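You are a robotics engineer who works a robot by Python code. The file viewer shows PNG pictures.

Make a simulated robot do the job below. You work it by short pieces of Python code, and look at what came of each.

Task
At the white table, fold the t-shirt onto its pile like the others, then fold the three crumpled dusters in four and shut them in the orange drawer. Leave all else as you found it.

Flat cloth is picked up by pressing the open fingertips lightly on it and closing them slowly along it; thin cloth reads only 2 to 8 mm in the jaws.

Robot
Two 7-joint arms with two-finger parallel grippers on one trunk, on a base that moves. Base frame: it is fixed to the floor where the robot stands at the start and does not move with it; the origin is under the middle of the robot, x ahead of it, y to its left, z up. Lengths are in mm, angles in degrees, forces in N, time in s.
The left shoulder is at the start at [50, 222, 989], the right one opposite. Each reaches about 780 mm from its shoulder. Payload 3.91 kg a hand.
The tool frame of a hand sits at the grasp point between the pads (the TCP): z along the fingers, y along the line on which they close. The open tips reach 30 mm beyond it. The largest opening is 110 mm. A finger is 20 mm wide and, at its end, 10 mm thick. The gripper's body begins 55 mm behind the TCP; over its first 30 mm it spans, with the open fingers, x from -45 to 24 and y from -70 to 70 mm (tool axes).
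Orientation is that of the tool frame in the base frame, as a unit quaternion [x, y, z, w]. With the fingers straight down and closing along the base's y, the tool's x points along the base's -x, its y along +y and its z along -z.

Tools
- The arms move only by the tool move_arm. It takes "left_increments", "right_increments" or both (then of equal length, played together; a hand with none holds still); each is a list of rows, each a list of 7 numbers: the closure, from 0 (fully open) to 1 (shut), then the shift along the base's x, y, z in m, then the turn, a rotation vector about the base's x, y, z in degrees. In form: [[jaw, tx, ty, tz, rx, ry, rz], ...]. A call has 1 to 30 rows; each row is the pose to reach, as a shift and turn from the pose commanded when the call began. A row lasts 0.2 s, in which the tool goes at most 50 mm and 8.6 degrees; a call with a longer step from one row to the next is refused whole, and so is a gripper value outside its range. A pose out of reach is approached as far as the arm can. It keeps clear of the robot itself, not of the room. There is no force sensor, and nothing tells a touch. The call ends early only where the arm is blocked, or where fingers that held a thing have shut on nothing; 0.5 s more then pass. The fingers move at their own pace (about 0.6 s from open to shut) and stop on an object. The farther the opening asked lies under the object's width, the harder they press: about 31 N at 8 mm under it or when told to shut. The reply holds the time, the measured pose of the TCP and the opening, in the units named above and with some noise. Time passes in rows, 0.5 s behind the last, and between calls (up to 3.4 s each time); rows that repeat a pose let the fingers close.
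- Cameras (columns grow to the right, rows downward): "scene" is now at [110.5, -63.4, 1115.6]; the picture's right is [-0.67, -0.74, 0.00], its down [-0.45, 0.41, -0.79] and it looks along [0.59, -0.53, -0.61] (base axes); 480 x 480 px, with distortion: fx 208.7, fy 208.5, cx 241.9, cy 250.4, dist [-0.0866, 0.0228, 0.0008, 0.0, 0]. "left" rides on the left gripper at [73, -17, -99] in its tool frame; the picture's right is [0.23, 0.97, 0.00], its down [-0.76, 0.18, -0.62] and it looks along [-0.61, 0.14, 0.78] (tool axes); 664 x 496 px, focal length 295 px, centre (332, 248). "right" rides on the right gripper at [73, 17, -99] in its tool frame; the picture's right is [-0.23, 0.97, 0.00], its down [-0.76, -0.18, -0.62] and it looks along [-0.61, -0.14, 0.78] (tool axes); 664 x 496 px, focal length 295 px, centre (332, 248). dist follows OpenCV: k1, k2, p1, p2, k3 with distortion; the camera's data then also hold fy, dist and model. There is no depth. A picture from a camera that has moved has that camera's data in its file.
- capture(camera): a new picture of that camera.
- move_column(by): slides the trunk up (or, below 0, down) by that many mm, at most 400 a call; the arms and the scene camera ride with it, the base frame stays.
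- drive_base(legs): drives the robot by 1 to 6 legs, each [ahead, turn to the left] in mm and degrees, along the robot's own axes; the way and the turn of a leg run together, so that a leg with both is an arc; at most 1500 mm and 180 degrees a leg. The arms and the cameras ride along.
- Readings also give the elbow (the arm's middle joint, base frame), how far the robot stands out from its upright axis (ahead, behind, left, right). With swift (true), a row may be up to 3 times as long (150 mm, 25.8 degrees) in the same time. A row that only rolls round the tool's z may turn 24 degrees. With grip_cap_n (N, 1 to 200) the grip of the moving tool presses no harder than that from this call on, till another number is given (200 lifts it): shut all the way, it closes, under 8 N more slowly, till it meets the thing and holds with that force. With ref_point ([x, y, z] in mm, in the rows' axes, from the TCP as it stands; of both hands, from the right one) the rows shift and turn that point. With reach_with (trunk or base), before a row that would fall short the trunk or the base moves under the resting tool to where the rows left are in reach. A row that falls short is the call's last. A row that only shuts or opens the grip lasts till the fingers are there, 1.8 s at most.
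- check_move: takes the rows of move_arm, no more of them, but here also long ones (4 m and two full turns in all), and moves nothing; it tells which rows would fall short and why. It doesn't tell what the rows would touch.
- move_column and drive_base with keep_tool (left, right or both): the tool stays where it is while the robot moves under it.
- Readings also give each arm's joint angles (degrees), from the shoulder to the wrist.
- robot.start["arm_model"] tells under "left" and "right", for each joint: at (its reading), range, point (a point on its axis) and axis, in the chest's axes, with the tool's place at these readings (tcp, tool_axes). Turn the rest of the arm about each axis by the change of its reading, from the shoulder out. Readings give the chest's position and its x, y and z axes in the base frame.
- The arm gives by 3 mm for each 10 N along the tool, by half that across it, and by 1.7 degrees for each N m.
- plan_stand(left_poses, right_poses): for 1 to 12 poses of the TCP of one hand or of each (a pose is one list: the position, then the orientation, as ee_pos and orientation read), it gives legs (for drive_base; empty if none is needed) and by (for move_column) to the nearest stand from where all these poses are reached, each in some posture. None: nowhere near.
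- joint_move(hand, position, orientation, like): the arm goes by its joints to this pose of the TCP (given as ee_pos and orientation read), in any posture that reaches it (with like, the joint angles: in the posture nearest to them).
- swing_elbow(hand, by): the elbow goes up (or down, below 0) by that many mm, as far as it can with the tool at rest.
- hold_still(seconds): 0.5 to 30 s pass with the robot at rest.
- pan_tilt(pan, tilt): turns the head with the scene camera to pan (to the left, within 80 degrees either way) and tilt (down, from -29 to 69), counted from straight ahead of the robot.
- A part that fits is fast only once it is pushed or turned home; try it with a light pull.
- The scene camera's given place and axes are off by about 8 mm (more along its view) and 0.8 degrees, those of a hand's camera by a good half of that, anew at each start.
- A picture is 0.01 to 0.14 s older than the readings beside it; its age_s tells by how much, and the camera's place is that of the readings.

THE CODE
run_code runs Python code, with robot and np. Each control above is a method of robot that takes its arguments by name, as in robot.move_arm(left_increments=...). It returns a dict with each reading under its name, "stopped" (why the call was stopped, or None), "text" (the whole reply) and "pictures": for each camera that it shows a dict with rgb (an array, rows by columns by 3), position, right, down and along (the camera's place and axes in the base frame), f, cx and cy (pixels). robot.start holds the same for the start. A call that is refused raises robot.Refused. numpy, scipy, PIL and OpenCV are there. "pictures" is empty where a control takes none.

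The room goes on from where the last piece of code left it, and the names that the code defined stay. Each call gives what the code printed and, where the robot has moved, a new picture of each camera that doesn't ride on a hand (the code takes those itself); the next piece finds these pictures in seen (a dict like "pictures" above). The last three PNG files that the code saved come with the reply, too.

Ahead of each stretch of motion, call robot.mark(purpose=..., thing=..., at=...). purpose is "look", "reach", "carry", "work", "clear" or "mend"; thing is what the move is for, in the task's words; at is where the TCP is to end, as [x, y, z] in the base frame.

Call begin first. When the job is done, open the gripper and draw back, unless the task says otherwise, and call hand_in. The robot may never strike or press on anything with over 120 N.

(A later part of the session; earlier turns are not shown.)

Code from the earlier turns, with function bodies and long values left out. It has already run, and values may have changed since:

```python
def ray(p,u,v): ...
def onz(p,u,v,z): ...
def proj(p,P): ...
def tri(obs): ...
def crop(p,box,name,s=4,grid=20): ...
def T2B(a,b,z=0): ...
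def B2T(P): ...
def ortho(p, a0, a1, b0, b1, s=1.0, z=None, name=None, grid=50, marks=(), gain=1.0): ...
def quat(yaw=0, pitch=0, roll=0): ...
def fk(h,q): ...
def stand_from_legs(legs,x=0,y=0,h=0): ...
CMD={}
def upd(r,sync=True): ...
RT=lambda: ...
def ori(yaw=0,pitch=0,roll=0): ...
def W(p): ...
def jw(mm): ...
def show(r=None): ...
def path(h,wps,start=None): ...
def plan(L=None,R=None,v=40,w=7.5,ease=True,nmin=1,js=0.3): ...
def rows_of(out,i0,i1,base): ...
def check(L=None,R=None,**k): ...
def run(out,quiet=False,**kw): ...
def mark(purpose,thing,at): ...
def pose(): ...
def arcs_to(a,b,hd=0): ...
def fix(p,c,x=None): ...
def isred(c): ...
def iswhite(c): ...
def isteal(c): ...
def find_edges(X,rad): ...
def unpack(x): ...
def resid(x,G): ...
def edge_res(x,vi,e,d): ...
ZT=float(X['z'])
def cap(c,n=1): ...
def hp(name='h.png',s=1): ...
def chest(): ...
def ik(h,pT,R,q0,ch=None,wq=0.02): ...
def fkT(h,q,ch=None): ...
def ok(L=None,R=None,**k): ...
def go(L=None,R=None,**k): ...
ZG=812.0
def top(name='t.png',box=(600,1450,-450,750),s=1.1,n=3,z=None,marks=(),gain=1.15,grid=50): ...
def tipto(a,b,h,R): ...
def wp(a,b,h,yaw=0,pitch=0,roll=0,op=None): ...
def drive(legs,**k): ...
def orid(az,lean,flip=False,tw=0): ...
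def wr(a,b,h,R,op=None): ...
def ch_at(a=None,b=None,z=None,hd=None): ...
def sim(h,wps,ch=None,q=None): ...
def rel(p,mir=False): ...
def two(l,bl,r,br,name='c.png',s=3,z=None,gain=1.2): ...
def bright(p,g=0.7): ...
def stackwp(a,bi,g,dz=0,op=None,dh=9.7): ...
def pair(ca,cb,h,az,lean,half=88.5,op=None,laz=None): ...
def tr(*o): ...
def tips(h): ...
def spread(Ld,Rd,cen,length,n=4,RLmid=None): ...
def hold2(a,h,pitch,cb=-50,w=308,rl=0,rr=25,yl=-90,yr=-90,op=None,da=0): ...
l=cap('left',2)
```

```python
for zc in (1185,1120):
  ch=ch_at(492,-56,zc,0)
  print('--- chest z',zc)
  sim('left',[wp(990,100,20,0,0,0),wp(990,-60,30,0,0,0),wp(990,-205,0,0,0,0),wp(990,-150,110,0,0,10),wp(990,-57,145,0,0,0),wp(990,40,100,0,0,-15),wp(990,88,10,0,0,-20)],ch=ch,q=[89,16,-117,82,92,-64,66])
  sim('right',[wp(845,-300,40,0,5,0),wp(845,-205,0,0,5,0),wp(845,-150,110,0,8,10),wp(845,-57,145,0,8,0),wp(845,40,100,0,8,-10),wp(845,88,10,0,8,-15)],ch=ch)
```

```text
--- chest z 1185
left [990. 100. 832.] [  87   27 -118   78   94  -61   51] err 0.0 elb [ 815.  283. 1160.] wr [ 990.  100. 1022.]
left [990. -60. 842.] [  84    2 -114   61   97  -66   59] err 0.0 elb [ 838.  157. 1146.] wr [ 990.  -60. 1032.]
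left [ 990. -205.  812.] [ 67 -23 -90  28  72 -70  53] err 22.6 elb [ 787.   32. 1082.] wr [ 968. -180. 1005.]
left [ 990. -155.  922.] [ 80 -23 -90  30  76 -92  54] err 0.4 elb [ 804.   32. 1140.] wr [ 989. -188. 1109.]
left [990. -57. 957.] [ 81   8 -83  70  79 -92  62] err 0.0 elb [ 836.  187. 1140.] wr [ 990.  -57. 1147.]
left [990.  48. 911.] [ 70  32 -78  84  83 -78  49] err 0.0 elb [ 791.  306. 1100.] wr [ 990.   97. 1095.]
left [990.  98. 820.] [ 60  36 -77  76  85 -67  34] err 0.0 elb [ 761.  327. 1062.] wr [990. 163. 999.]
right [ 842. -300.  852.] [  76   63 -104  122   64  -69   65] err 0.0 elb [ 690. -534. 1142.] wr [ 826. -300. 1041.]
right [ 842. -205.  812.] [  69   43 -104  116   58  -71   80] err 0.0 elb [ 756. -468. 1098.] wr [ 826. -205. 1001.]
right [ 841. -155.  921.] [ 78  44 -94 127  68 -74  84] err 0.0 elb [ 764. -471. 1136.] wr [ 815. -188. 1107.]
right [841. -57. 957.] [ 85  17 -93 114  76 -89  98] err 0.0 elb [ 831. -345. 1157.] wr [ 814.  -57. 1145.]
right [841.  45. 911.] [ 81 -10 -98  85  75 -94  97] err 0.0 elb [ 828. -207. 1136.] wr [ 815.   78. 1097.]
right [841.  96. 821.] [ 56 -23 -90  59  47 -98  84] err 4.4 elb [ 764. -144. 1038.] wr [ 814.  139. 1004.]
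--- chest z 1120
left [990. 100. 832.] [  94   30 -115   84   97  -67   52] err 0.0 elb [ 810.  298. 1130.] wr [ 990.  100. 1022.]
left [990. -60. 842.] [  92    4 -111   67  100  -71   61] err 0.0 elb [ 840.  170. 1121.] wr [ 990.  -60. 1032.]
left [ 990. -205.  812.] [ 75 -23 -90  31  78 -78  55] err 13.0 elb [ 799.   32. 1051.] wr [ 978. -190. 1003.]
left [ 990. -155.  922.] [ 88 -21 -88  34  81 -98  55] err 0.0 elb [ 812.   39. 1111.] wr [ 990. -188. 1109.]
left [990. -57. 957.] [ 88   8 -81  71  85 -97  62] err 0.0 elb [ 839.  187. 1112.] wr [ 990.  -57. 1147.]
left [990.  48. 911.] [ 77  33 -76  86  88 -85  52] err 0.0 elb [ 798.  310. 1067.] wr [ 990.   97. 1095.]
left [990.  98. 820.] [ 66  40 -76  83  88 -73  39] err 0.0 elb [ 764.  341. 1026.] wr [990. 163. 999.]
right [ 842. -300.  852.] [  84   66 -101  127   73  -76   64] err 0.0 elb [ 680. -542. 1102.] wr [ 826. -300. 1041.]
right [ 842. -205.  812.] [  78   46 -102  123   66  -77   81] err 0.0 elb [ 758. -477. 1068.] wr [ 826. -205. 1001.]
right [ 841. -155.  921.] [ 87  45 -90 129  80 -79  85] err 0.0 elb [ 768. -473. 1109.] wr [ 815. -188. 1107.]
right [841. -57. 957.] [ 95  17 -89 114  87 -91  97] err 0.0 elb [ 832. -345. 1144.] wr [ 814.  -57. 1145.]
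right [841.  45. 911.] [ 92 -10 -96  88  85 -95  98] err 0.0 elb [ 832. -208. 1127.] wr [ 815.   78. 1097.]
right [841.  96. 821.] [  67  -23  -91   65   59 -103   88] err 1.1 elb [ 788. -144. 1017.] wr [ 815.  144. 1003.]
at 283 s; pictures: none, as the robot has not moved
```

```python
mark('mend','yellow duster',[885,5,ZG])
go(L=[wp(940,300,85,0,0,-10,46),wp(925,235,50,0,0,0,46),wp(925,232,12,0,0,0,46),wp(925,232,0.5,0,0,0,46)],v=[35,35,25,8])
Lw=[wp(905,120,0.5,0,0,0,46),wp(885,0,0.5,0,0,0,46)]
Rw=[wr(900,-380,190,ori(-10,0,10),40),wr(930,-300,170,ori(0,0,25),40)]
go(L=Lw,R=Rw,v=30)
go(L=[wp(885,2,50,0,0,0,40),wp(920,110,110,-30,0,0,36),wp(950,170,120,-60,0,0,32)],R=[wr(935,-270,165,ori(0,0,28),40),wr(950,-170,145,ori(0,0,35),40),wr(965,-90,125,ori(0,0,40),36)],v=35)
l,r=hp()
p=top(box=(780,1080,-150,170),s=3.2,n=5,gain=1.3,grid=20)
```

```text
left T [925.1 232.1 813.8] err [0.1 0.1 1.3] z [ 0. -0. -1.] y [ 0.  1. -0.] w 46.0 q [88, 51, -123, 94, 86, -56, 45] elb [ 742.  386. 1166.]
right T [ 899.8 -420.  1002.4] err [-0.2  0.   0.4] z [-0. -0. -1.] y [ 0.34  0.94 -0.  ] w 40.2 q [96, 74, -96, 106, 92, -90, 53] elb [ 646. -559. 1192.]
chest [ 491.9  -56.6 1182.8] hd 0.2 t 284.8 stopped None
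left T [884.9  -0.5 813.7] err [-0.1 -0.5  1.2] z [ 0. -0. -1.] y [ 0.  1. -0.] w 46.0 q [84, 19, -117, 96, 80, -62, 81] elb [ 826.  245. 1143.]
right T [ 929.3 -312.2  979.3] err [-0.7  0.5  0.1] z [ 0.    0.42 -0.91] y [0.   0.91 0.42] w 40.2 q [86, 66, -92, 101, 109, -72, 31] elb [ 684. -542. 1174.]
chest [ 491.8  -56.5 1183.3] hd 0.2 t 287.5 stopped None
left T [949.9 170.5 932.2] err [-0.1  0.5  0.2] z [-0.01 -0.01 -1.  ] y [ 0.87  0.5  -0.01] w 31.6 q [98, 46, -113, 98, 94, -73, -10] elb [ 759.  369. 1207.]
right T [ 964.5 -108.6  930.2] err [-0.5  0.7  0.2] z [-0.    0.64 -0.77] y [0.   0.77 0.64] w 37.1 q [77, 38, -92, 91, 109, -50, 41] elb [ 782. -447. 1128.]
chest [ 492.1  -56.6 1183.5] hd 0.2 t 290.2 stopped None
at 290 s; pictures: scene, h.png, t.png
```

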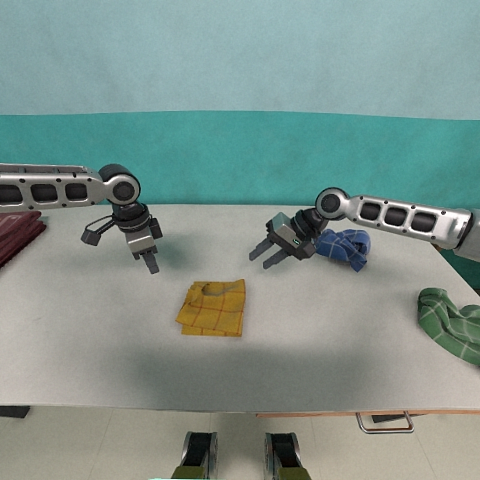

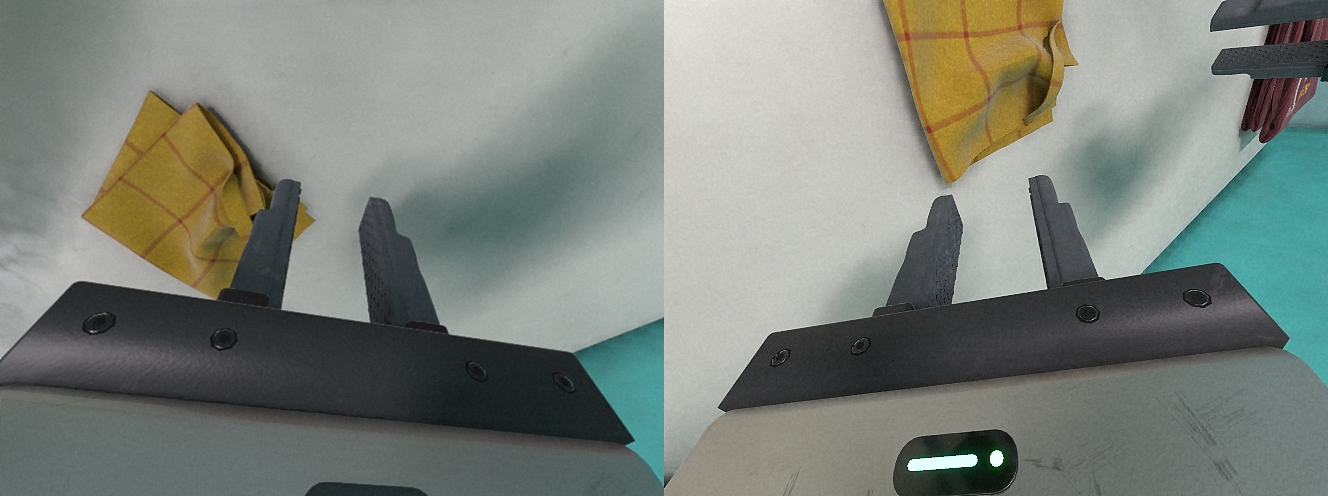

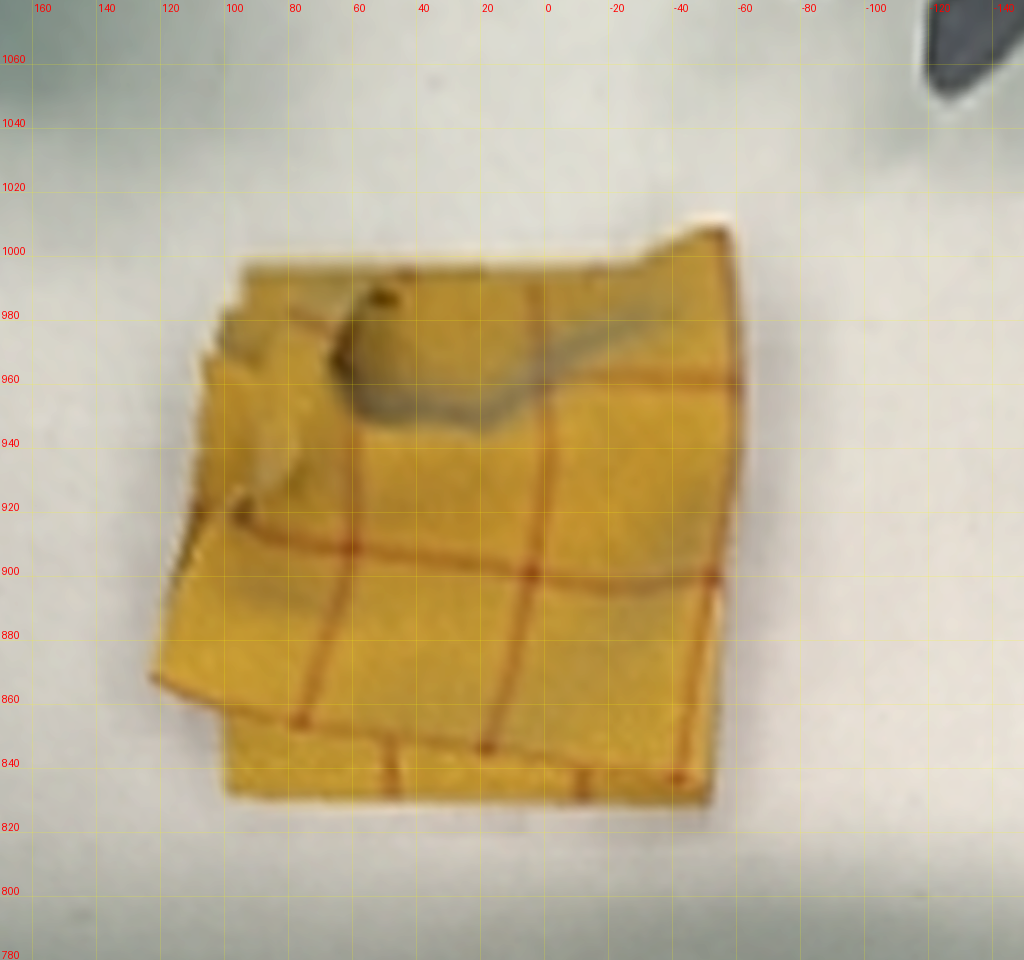

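```python
l=cap('left',3); r=cap('right',3); p=cap('scene',5)
crop(bright(r,1.15),(280,0,440,190),'c.png',5.5); crop(bright(l,1.5),(140,90,330,310),'d.png',5); crop(bright(p,1.3),(170,270,255,345),'s.png',11)
```

```text
at 290 s; pictures: c.png, d.png, s.png
```

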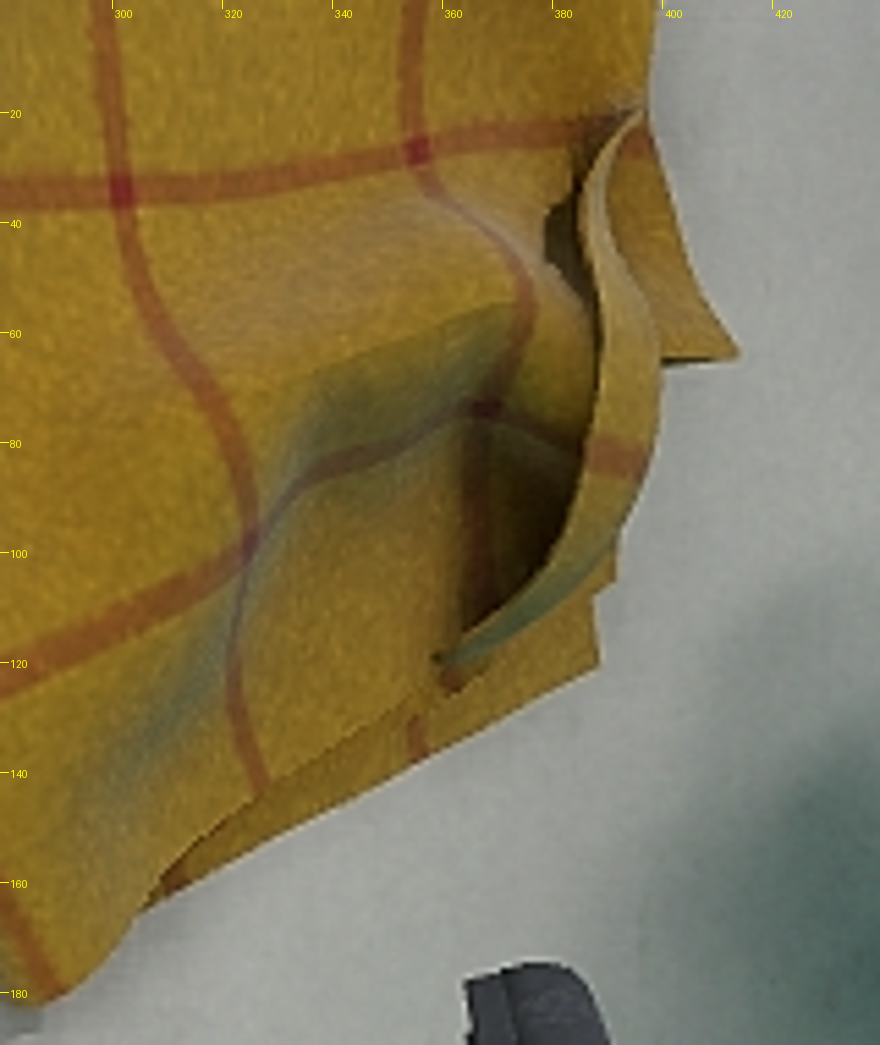

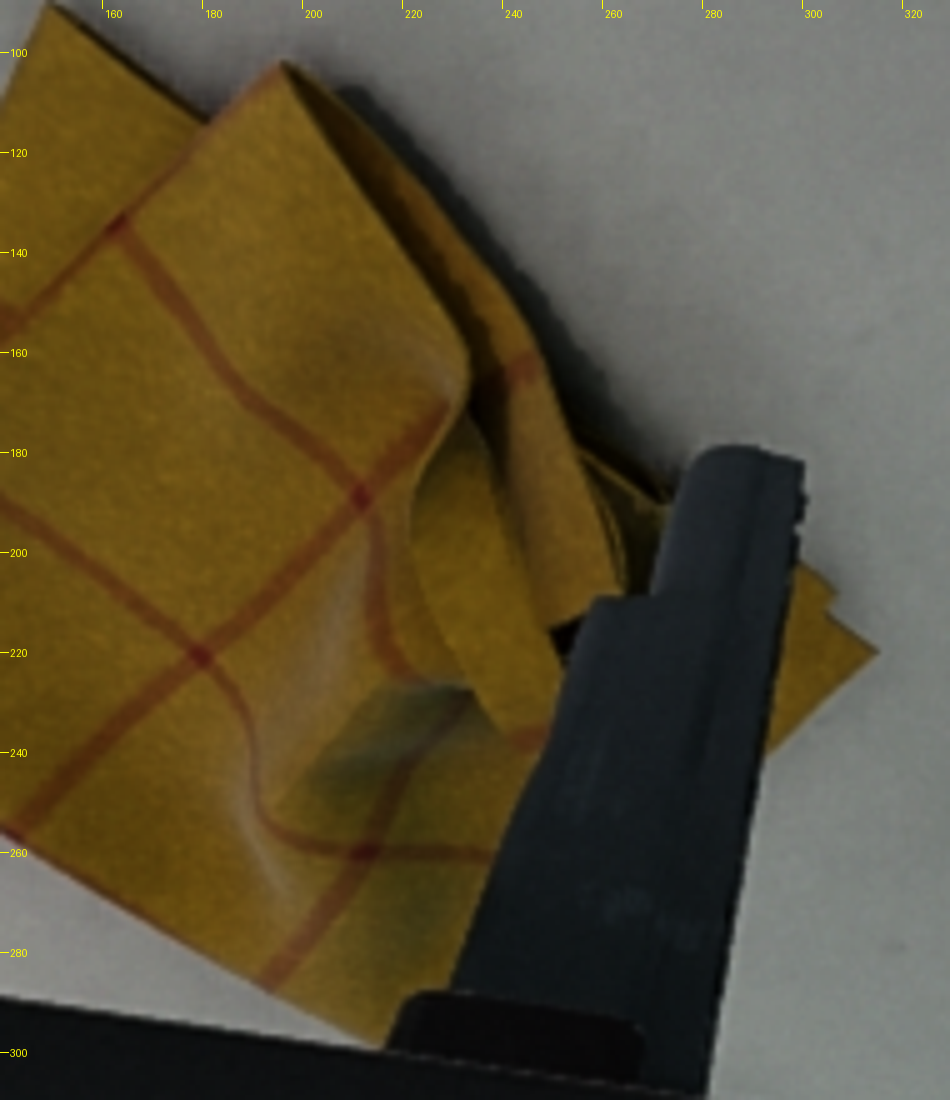

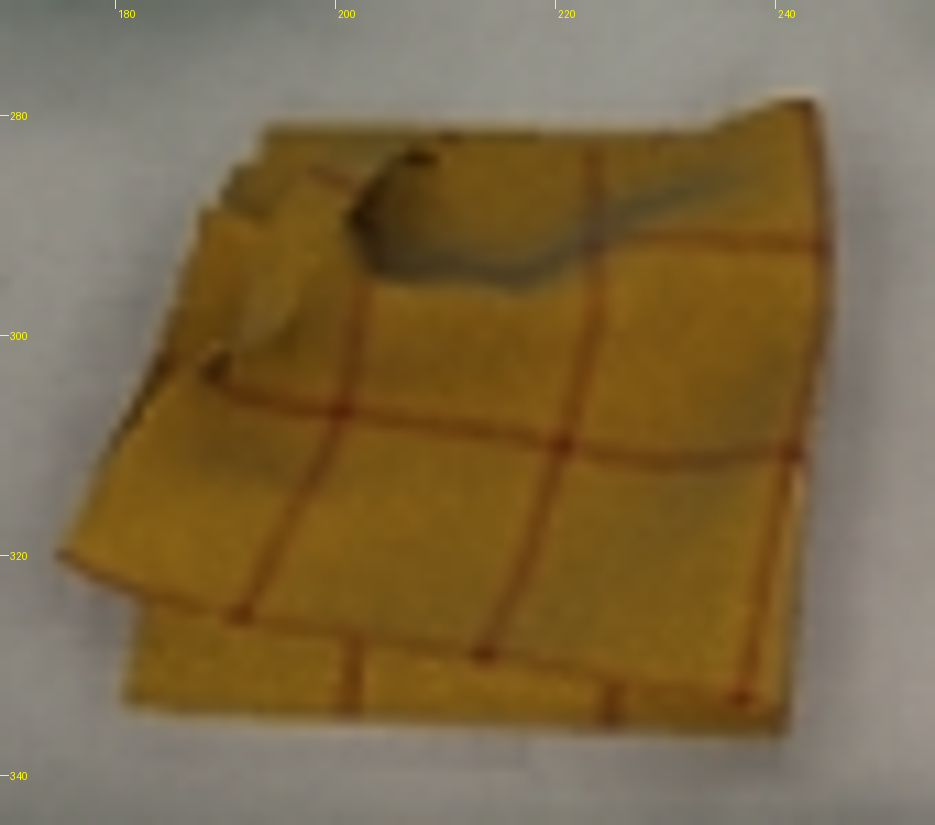

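```python
tr((r,359,119),(p,209,284))
tr((r,386,81),(p,201.5,286.5))
tr((r,386,81),(l,238,238))
tr((r,397,84),(p,196,285.5))
tr((r,389,120),(p,193.7,281.2),(l,315,220))
tr((r,328,143),(p,223,283))
tr((r,414,64),(p,188,288.5),(l,264,208))
tr((r,367,74),(l,212,260))
tr((r,391,105),(l,307,208))
```

```text
[977.  43.   8.] [[2.4, 1.8], [0.3, 0.9]]
[948.  57.  36.] [[2.8, 2.3], [0.4, 1.1]]
[945.  53.  37.] [[-0.0, -0.2], [0.1, 0.1]]
[955.  75.  32.] [[1.9, 1.6], [0.3, 0.8]]
[996.  94.  -2.] [[1.1, 1.4], [0.1, 0.3], [-0.6, -0.8]]
[985.   3.   5.] [[2.0, 1.4], [0.3, 0.7]]
[943.  94.  36.] [[1.2, 1.1], [0.3, 0.2], [-0.4, -1.1]]
[936.  24.  46.] [[1.2, 4.7], [-3.1, -2.4]]
[982.  99.  -2.] [[0.3, 1.0], [-0.8, -0.8]]
at 290 s; pictures: none, as the robot has not moved
```

```python
tr((l,196,102),(p,175,320))
tr((l,163,134),(p,191.7,325.2))
tr((l,233,164),(p,187.5,302))
tr((l,246,162),(p,184,302))
tr((l,150,90),(p,181,333.7))
tr((l,212,189),(p,200.7,307))
ch=ch_at()
sim('right',[wp(900,20,90,0,0,15),wp(862,98,40,0,0,5),wp(862,98,8,0,0,3)],ch=ch)
print(robot.check_move(**rows_of(plan(None,[wp(900,20,90,0,0,15),wp(862,98,40,0,0,5),wp(862,98,8,0,0,3)]),0,9,CMD))['text'])
```

```text
[862. 118.  12.] [[0.3, 0.9], [-0.2, 0.2]]
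[852.  75.   4.] [[0.4, 1.0], [-0.2, 0.2]]
[909.  96.  17.] [[1.5, 5.0], [-0.9, 1.3]]
[914. 105.  14.] [[0.4, 1.3], [-0.2, 0.3]]
[830.  98.   2.] [[0.1, 0.3], [-0.1, 0.1]]
[905.  59.   5.] [[0.1, 0.4], [-0.1, 0.1]]
right [900.  12. 901.] [  86   10 -104   90   88  -61   80] err 0.0 elb [ 838. -309. 1158.] wr [ 900.  -37. 1085.]
right [862.  95. 852.] [  81  -13 -108   71   87  -67   86] err 0.0 elb [ 824. -192. 1132.] wr [ 862.   79. 1041.]
right [862.  96. 820.] [  77  -16 -111   65   86  -66   84] err 0.0 elb [ 815. -179. 1114.] wr [ 862.   87. 1010.]
Traceback (most recent call last):
  File "code115", line 9, in <module>
    print(robot.check_move(**rows_of(plan(None,[wp(900,20,90,0,0,15),wp(862,98,40,0,0,5),wp(862,98,8,0,0,3)]),0,9,CMD))['text'])
                             ~~~~~~~^^^^^^^^^^^^^^^^^^^^^^^^^^^^^^^^^^^^^^^^^^^^^^^^^^^^^^^^^^^^^^^^^^^^^^^^^^^^^^^^^^
  File "code8", line 67, in rows_of
    kw[h+'_increments']=[[float(J[i])]+[float(x) for x in (P[i]-p0)/1000]+[float(x) for x in (RR[i]*R0.inv()).as_rotvec(degrees=True)] for i in range(i0,i1)]
                                ~^^^
IndexError: index 8 is out of bounds for axis 0 with size 8
at 290 s; pictures: none, as the robot has not moved
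```

```python
mark('mend','yellow duster',[865,87,ZG+2])
go(L=[wp(930,260,130,-35,0,0,34),wp(880,310,120,-5,0,0,34),wp(870,315,110,0,0,0,34)],R=[wp(910,10,95,-5,0,18,34),wp(872,95,55,-13,0,5,34),wp(869,102,25,-13,0,3,34)],v=[38,32,18])
r=cap('right',2); ortho(r,800,980,20,180,5,z=ZT+12,name='c.png',grid=20,gain=1.2)
```

```text
left T [869.7 314.7 922.1] err [-0.3 -0.3  0.1] z [ 0. -0. -1.] y [-0.  1. -0.] w 34.3 q [102, 76, -118, 110, 87, -74, 34] elb [ 629.  451. 1195.]
right T [868.  100.3 837.1] err [-1.  -0.1  0.1] z [-0.    0.06 -1.  ] y [0.22 0.97 0.05] w 33.9 q [80, -17, -112, 64, 90, -65, 96] elb [ 817. -174. 1132.]
chest [ 492.   -56.6 1185.9] hd 0.2 t 292.9 stopped None
at 293 s; pictures: scene, c.png
```

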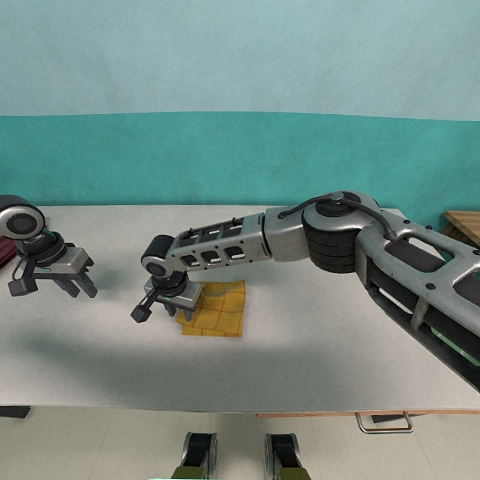

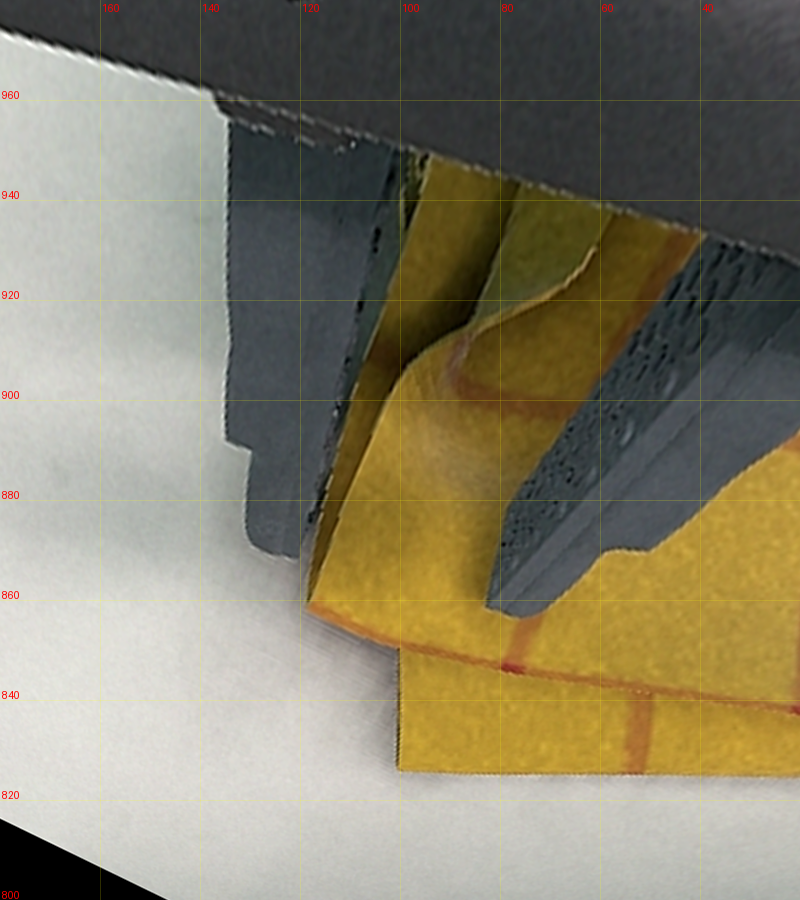

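```python
go(R=[wp(865,104,2,-13,0,3,34)],v=12,quiet=True)
go(R=[wp(861.5,88,2,-13,0,3,0)],js=0.06,ease=False)
mark('mend','yellow duster',[850,40,ZG+70])
go(R=[wp(860,84,25,-10,0,0),wp(852,45,75,-5,0,-8)],v=25,ease=False)
r=cap('right',2); crop(bright(r,1.15),(100,0,560,330),'c.png',2.2)
```

```text
left T [869.8 314.8 922.1] err [-0.2 -0.2  0.1] z [ 0. -0. -1.] y [-0.  1. -0.] w 34.3 q [102, 76, -118, 110, 87, -74, 34] elb [ 629.  451. 1195.]
right T [861.2  85.7 814.9] err [-0.3 -0.7  0.9] z [ 0.    0.05 -1.  ] y [0.22 0.97 0.05] w 2.7 q [78, -14, -114, 68, 87, -63, 98] elb [ 818. -185. 1121.]
chest [ 492.   -56.7 1185.9] hd 0.2 t 295.1 stopped None
left T [869.9 314.9 921.9] err [-0.1 -0.1 -0.1] z [ 0. -0. -1.] y [-0.  1. -0.] w 34.3 q [104, 76, -120, 110, 88, -73, 34] elb [ 629.  451. 1195.]
right T [852.4  49.1 887.5] err [ 0.4 -0.1  0.8] z [ 0.   -0.14 -0.99] y [ 0.09  0.99 -0.14] w 2.7 q [90, -13, -112, 78, 95, -77, 95] elb [ 829. -194. 1177.]
chest [ 492.2  -56.5 1183.5] hd 0.2 t 296.4 stopped None
at 296 s; pictures: scene, c.png
```

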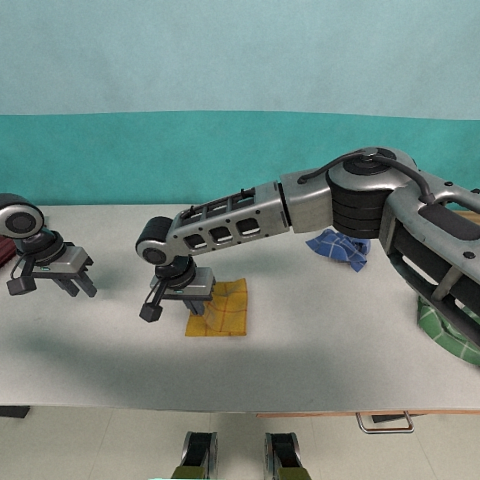

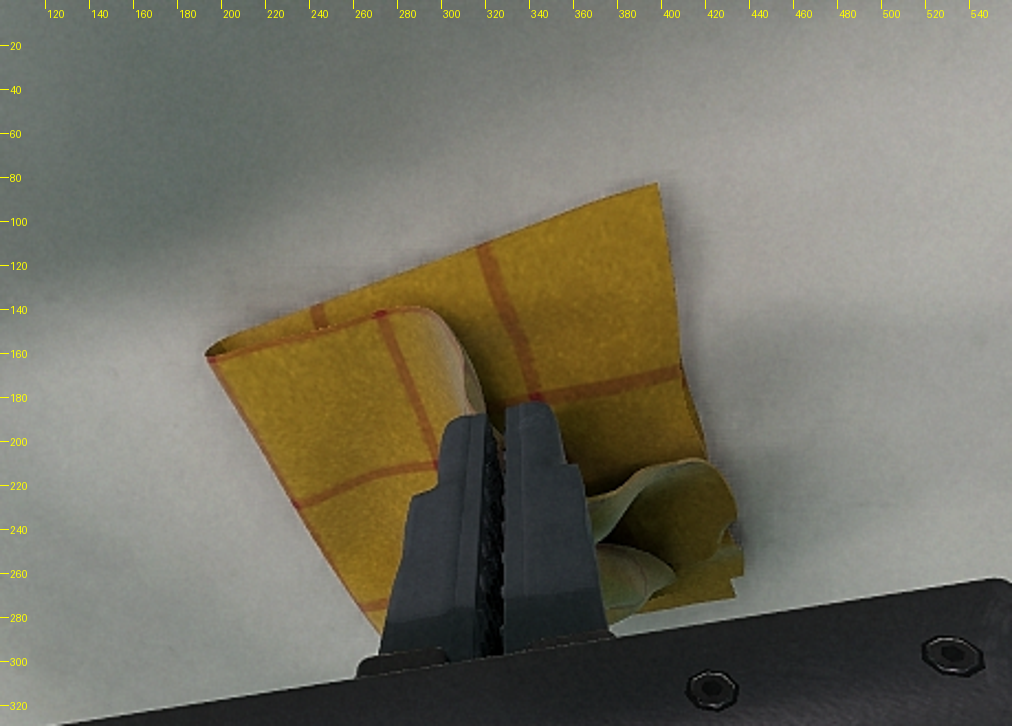

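```python
mark('mend','yellow duster',[840,-172,ZG+75])
go(L=[wp(865,280,105,0,0,0,34),wp(850,180,85,0,0,0,34),wp(838,86,30,0,0,-2,34)],R=[wp(846,-50,132,0,0,0),wp(842,-125,115,0,0,12),wp(840,-172,75,0,0,20)],v=32)
l=cap('left',2); ortho(l,790,970,0,180,5,z=ZT+2,name='c.png',grid=20,gain=1.3)
p=top(box=(780,1100,-280,170),s=2.4,n=3,gain=1.3,grid=20)
```

```text
left T [837.4  87.2 841.4] err [-0.6  0.1 -0.6] z [-0.   -0.03 -1.  ] y [-0.    1.   -0.03] w 34.3 q [87, 40, -119, 117, 74, -62, 81] elb [ 779.  344. 1163.]
right T [ 839.6 -182.5  885.4] err [-0.4 -0.3  0.2] z [-0.    0.34 -0.94] y [0.   0.94 0.34] w 2.7 q [89, 51, -114, 121, 83, -50, 70] elb [ 745. -498. 1171.]
chest [ 491.9  -56.5 1183. ] hd 0.2 t 299.3 stopped None
at 299 s; pictures: scene, c.png, t.png
```

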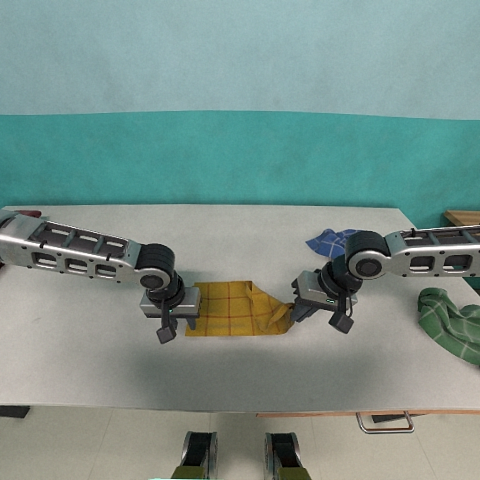

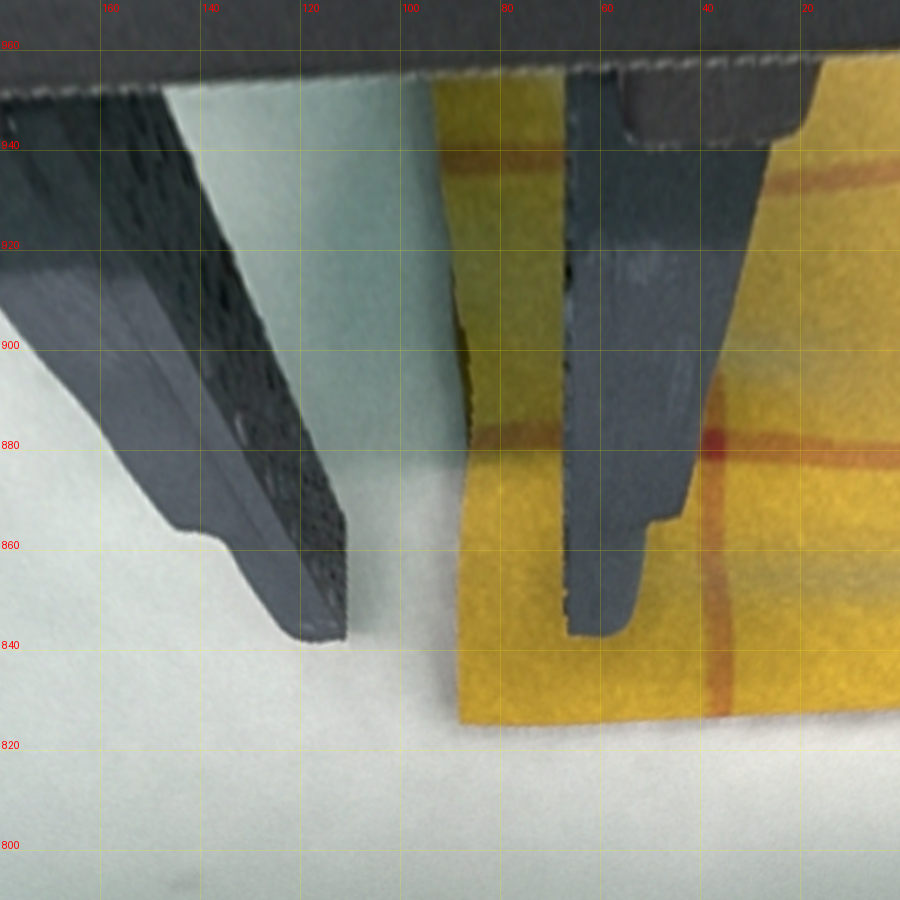

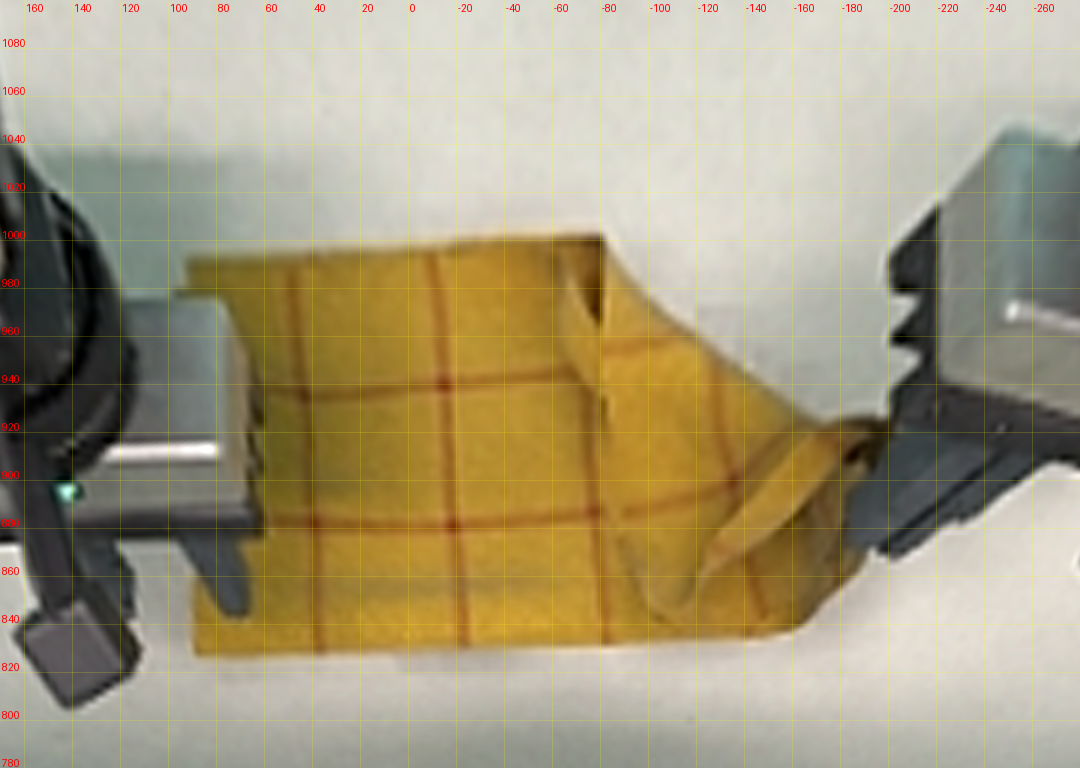

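```python
mark('mend','yellow duster',[835,59,ZG-4])
go(L=[wp(835,75,10,0,0,-2.3,34),wp(835,75,-4.5,0,0,-2.3,34)],v=[20,8],quiet=True)
go(L=[wp(835,59,-4,0,0,-6,0)],js=0.055,ease=False)
l=cap('left',2); crop(bright(l,1.3),(180,60,500,320),'c.png',3.2)
```

```text
left T [835.3  62.4 811.3] err [0.3 0.3 3.5] z [ 0.01 -0.1  -0.99] y [-0.    0.99 -0.1 ] w 2.7 q [82, 37, -118, 113, 69, -57, 83] elb [ 785.  331. 1137.]
right T [ 839.4 -182.3  885.5] err [-0.6 -0.   0.3] z [ 0.    0.34 -0.94] y [0.   0.94 0.34] w 2.7 q [89, 51, -114, 121, 83, -50, 70] elb [ 745. -498. 1171.]
chest [ 491.6  -56.5 1183. ] hd 0.2 t 301.9 stopped None
at 302 s; pictures: scene, c.png
```

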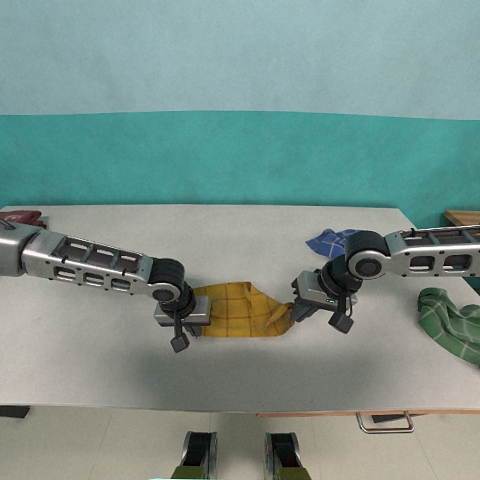

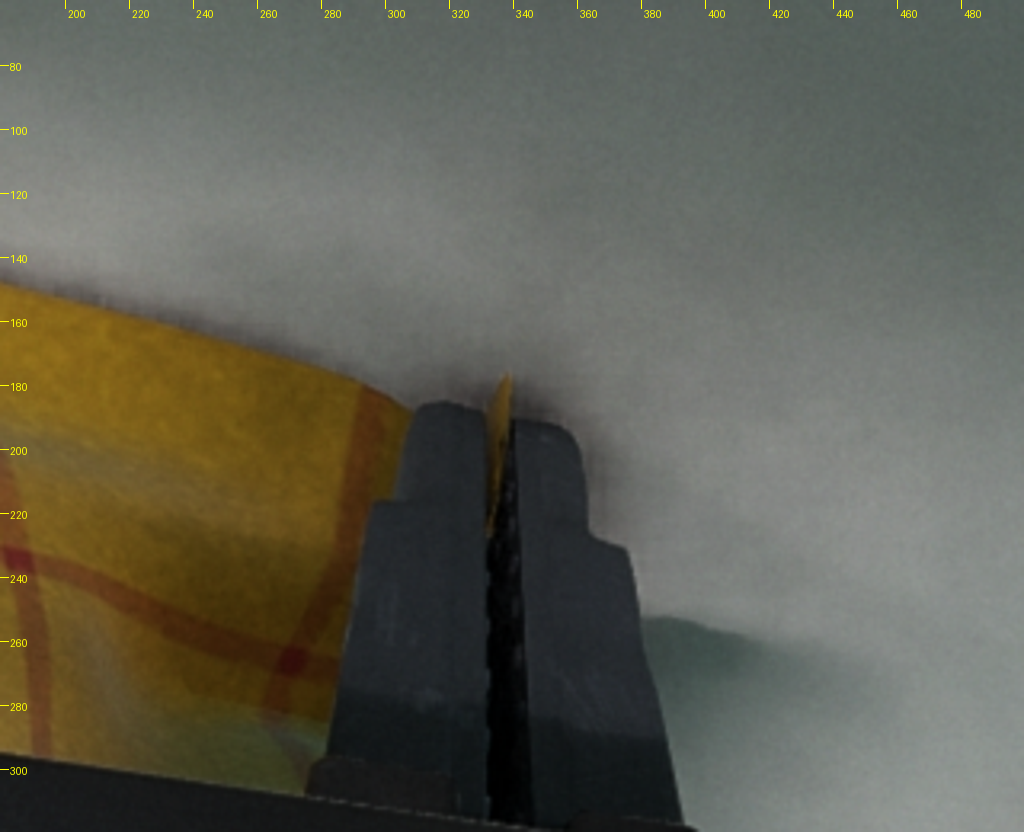

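```python
mark('mend','yellow duster',[960,-35,ZG+225])
def h2(a,h,pitch,cb,w,roll,op=None): return wr(a,cb+w/2,h,ori(0,pitch,-roll),op),wr(a,cb-w/2,h,ori(0,pitch,roll),op)
W_=[h2(842,75,-3,-58,255,20),h2(875,160,-15,-48,276,28),h2(960,228,-32,-35,282,32)]
go(L=[x[0] for x in W_],R=[x[1] for x in W_],v=32)
p=cap('scene',4); crop(bright(p,1.3),(130,190,350,330),'s.png',5)
l,r=hp()
```

```text
left T [ 972.9  121.3 1031.9] err [-0.5 -0.6  0.3] z [-0.45 -0.53 -0.72] y [-0.28  0.85 -0.45] w 2.7 q [93, 37, -98, 63, 138, -96, 36] elb [ 790.  329. 1192.]
right T [ 973.1 -191.9 1032. ] err [-0.4  0.   0.4] z [-0.45  0.53 -0.72] y [0.28 0.85 0.45] w 2.7 q [94, 33, -100, 65, 139, -92, 39] elb [ 802. -425. 1196.]
chest [ 492.1  -56.6 1182.9] hd 0.2 t 304.9 stopped None
at 306 s; pictures: scene, s.png, h.png
```

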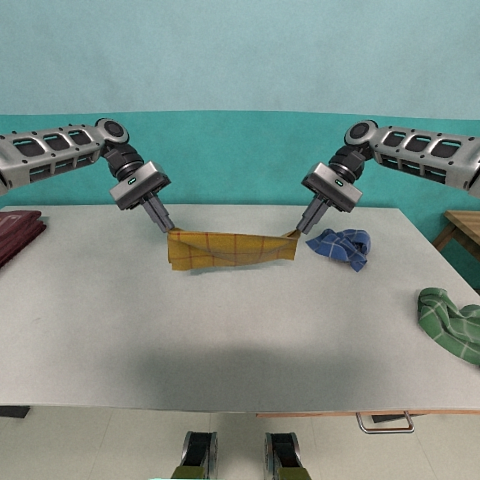

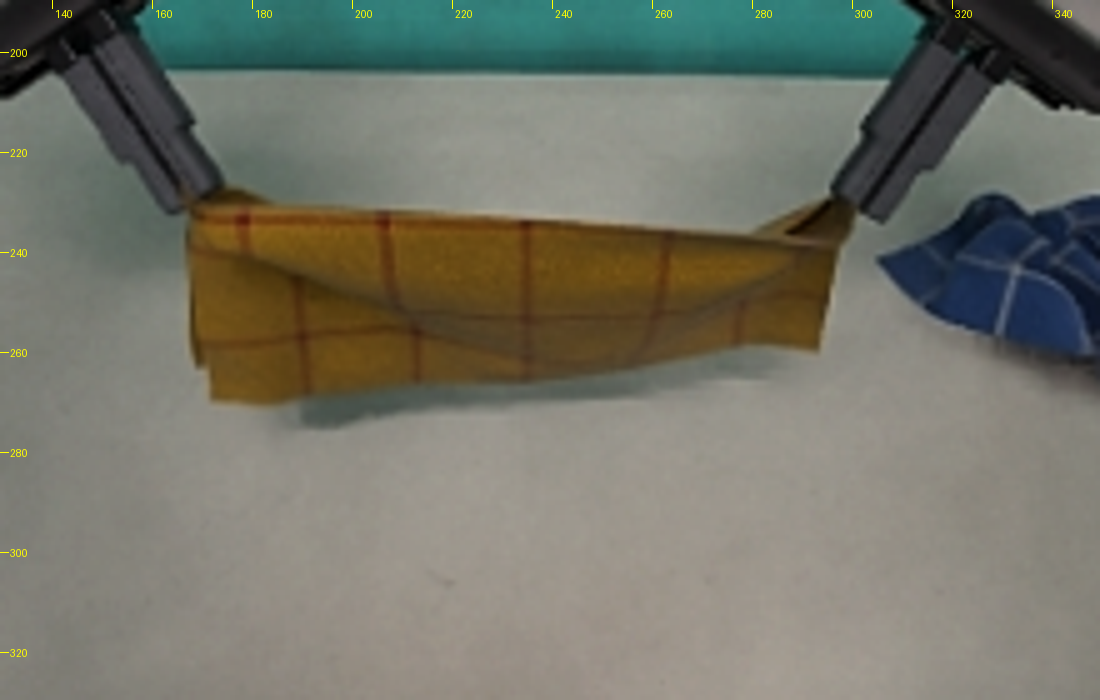

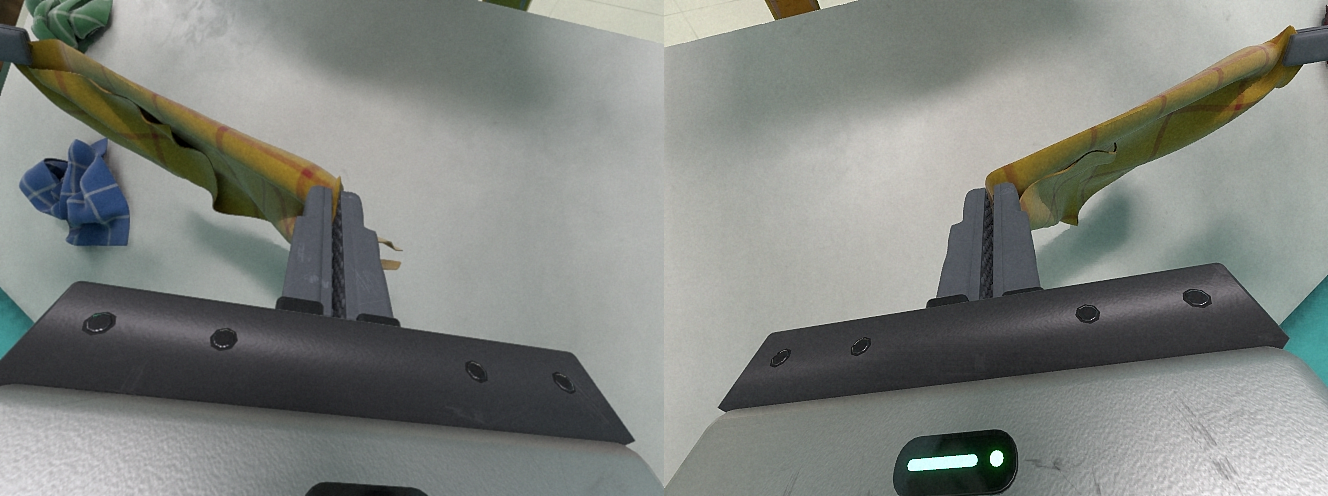

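```python
l=cap('left',3); r=cap('right',3); p=cap('scene',4)
crop(bright(l,1.5),(0,20,420,300),'c.png',3); crop(bright(r,1.3),(290,10,664,260),'d.png',3.3); crop(bright(p,1.3),(150,210,320,300),'s.png',6)
```

```text
at 306 s; pictures: c.png, d.png, s.png
```

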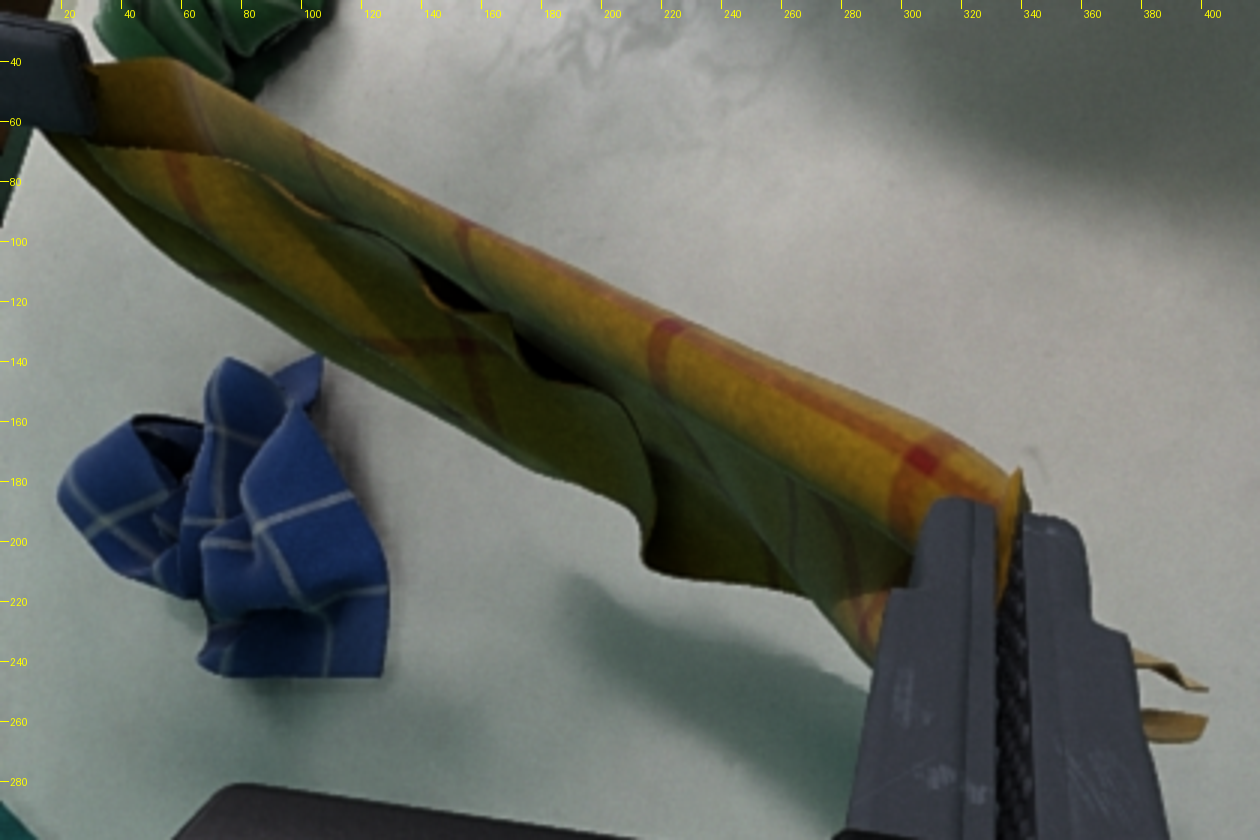

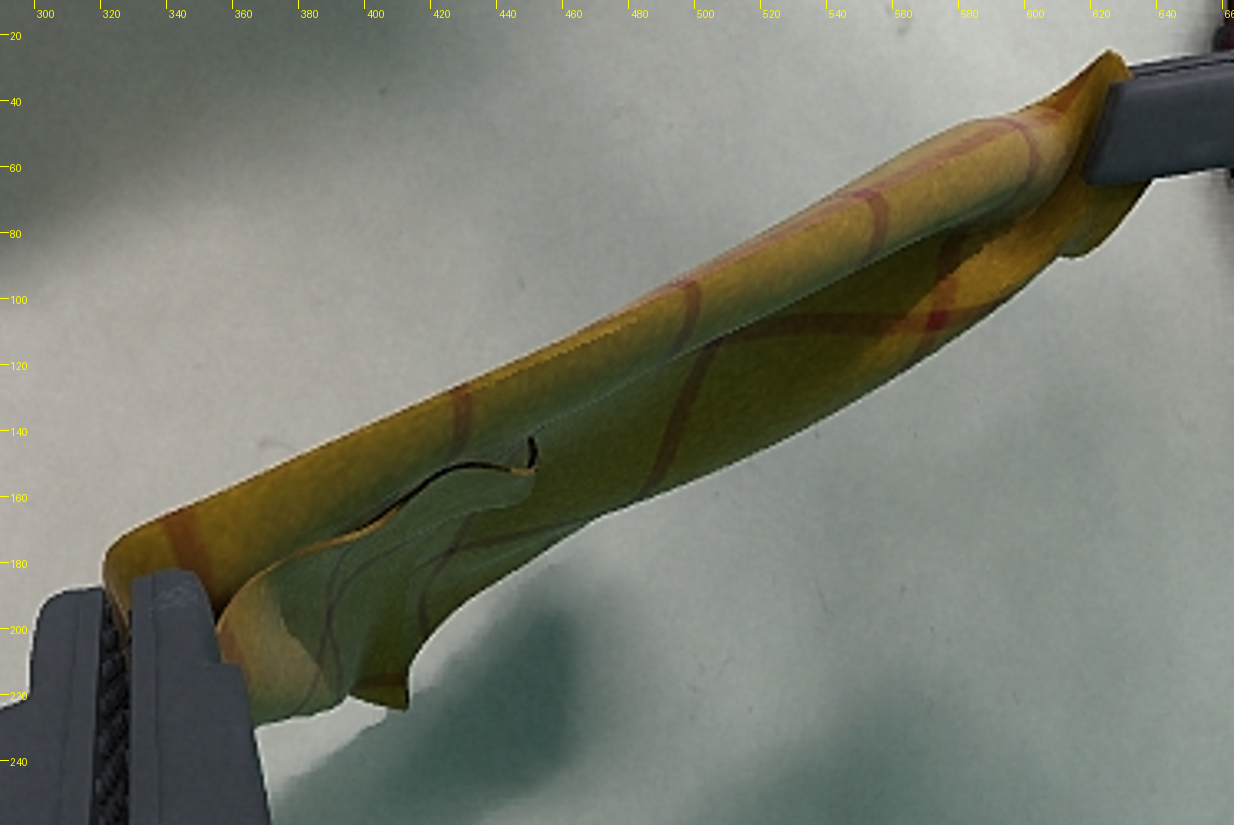

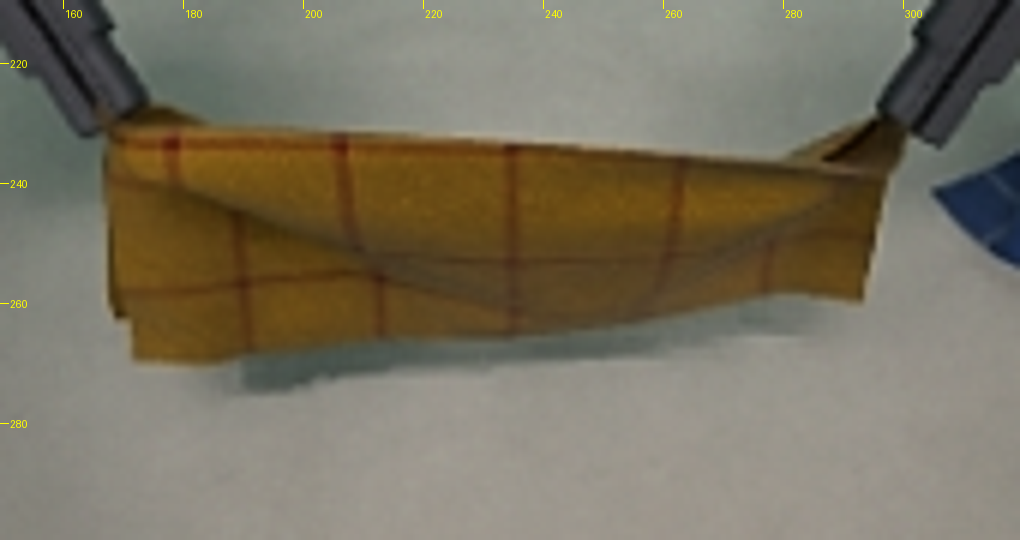

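```python
for a,h,pi,ro in [(900,240,-55,45),(880,250,-70,55),(860,260,-80,65),(900,240,-80,75)]:
    L_,R_=h2(a,h,pi,-35,290,ro); print(a,h,pi,ro); sim('left',[L_]); sim('right',[R_])
    try: ok([L_],[R_]); print('ok')
    except Exception as e: print(str(e)[:300])
```

```text
900 240 -55 45
left [ 917.  131. 1034.] [ 86  46 -98  71 155 -99  48] err 0.0 elb [ 762.  366. 1166.] wr [1027.  266. 1111.]
right [ 917. -201. 1034.] [ 87  43 -99  73 156 -93  50] err 0.0 elb [ 775. -465. 1167.] wr [1027. -335. 1111.]
ok
880 250 -70 55
left [ 896.  135. 1038.] [ 80  52 -95  76 164 -95  58] err 0.0 elb [ 737.  388. 1147.] wr [ 999.  290. 1075.]
right [ 896. -205. 1038.] [ 80  49 -95  80 164 -89  60] err 0.0 elb [ 750. -490. 1143.] wr [ 999. -360. 1075.]
ok
860 260 -80 65
left [ 872.  137. 1044.] [ 64  61 -77  87 164 -88  70] err 0.0 elb [ 689.  416. 1115.] wr [ 952.  309. 1058.]
right [ 872. -207. 1044.] [ 65  58 -79  91 164 -81  71] err 0.0 elb [ 705. -519. 1113.] wr [ 952. -379. 1058.]
ok
900 240 -80 75
left [ 908.  139. 1023.] [ 58  59 -72  82 164 -82  69] err 0.0 elb [ 689.  410. 1096.] wr [ 956.  322. 1032.]
right [ 908. -209. 1023.] [ 59  56 -74  86 164 -75  69] err 0.0 elb [ 702. -515. 1094.] wr [ 956. -392. 1032.]
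ok
at 306 s; pictures: scene
```

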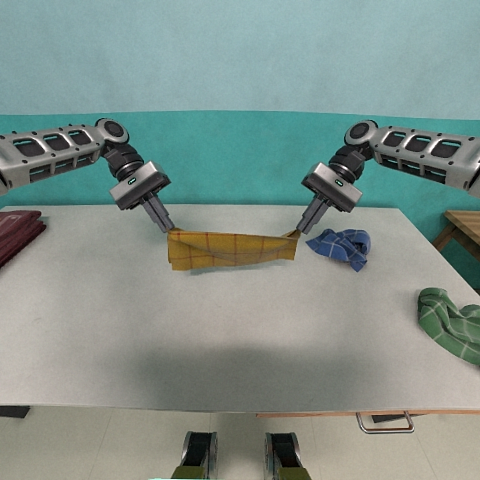

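```python
W_=[h2(930,236,-55,-35,287,52),h2(905,240,-85,-35,291,72)]
go(L=[x[0] for x in W_],R=[x[1] for x in W_],v=35,w=8)
p=cap('scene',4); crop(bright(p,1.3),(130,190,350,330),'s.png',5)
l,r=hp()
```

```text
left T [ 914.3  138.9 1022.7] err [ 0.  -0.2 -0.1] z [-0.31 -0.95 -0.03] y [-0.95  0.31 -0.08] w 2.3 q [56, 55, -68, 77, 162, -88, 75] elb [ 701.  398. 1086.]
right T [ 913.6 -208.8 1022.8] err [-0.7  0.3 -0. ] z [-0.31  0.95 -0.03] y [0.95 0.31 0.09] w 2.7 q [53, 52, -64, 81, 158, -81, 78] elb [ 709. -500. 1072.]
chest [ 492.1  -56.6 1184. ] hd 0.2 t 309.4 stopped None
at 310 s; pictures: scene, s.png, h.png
```

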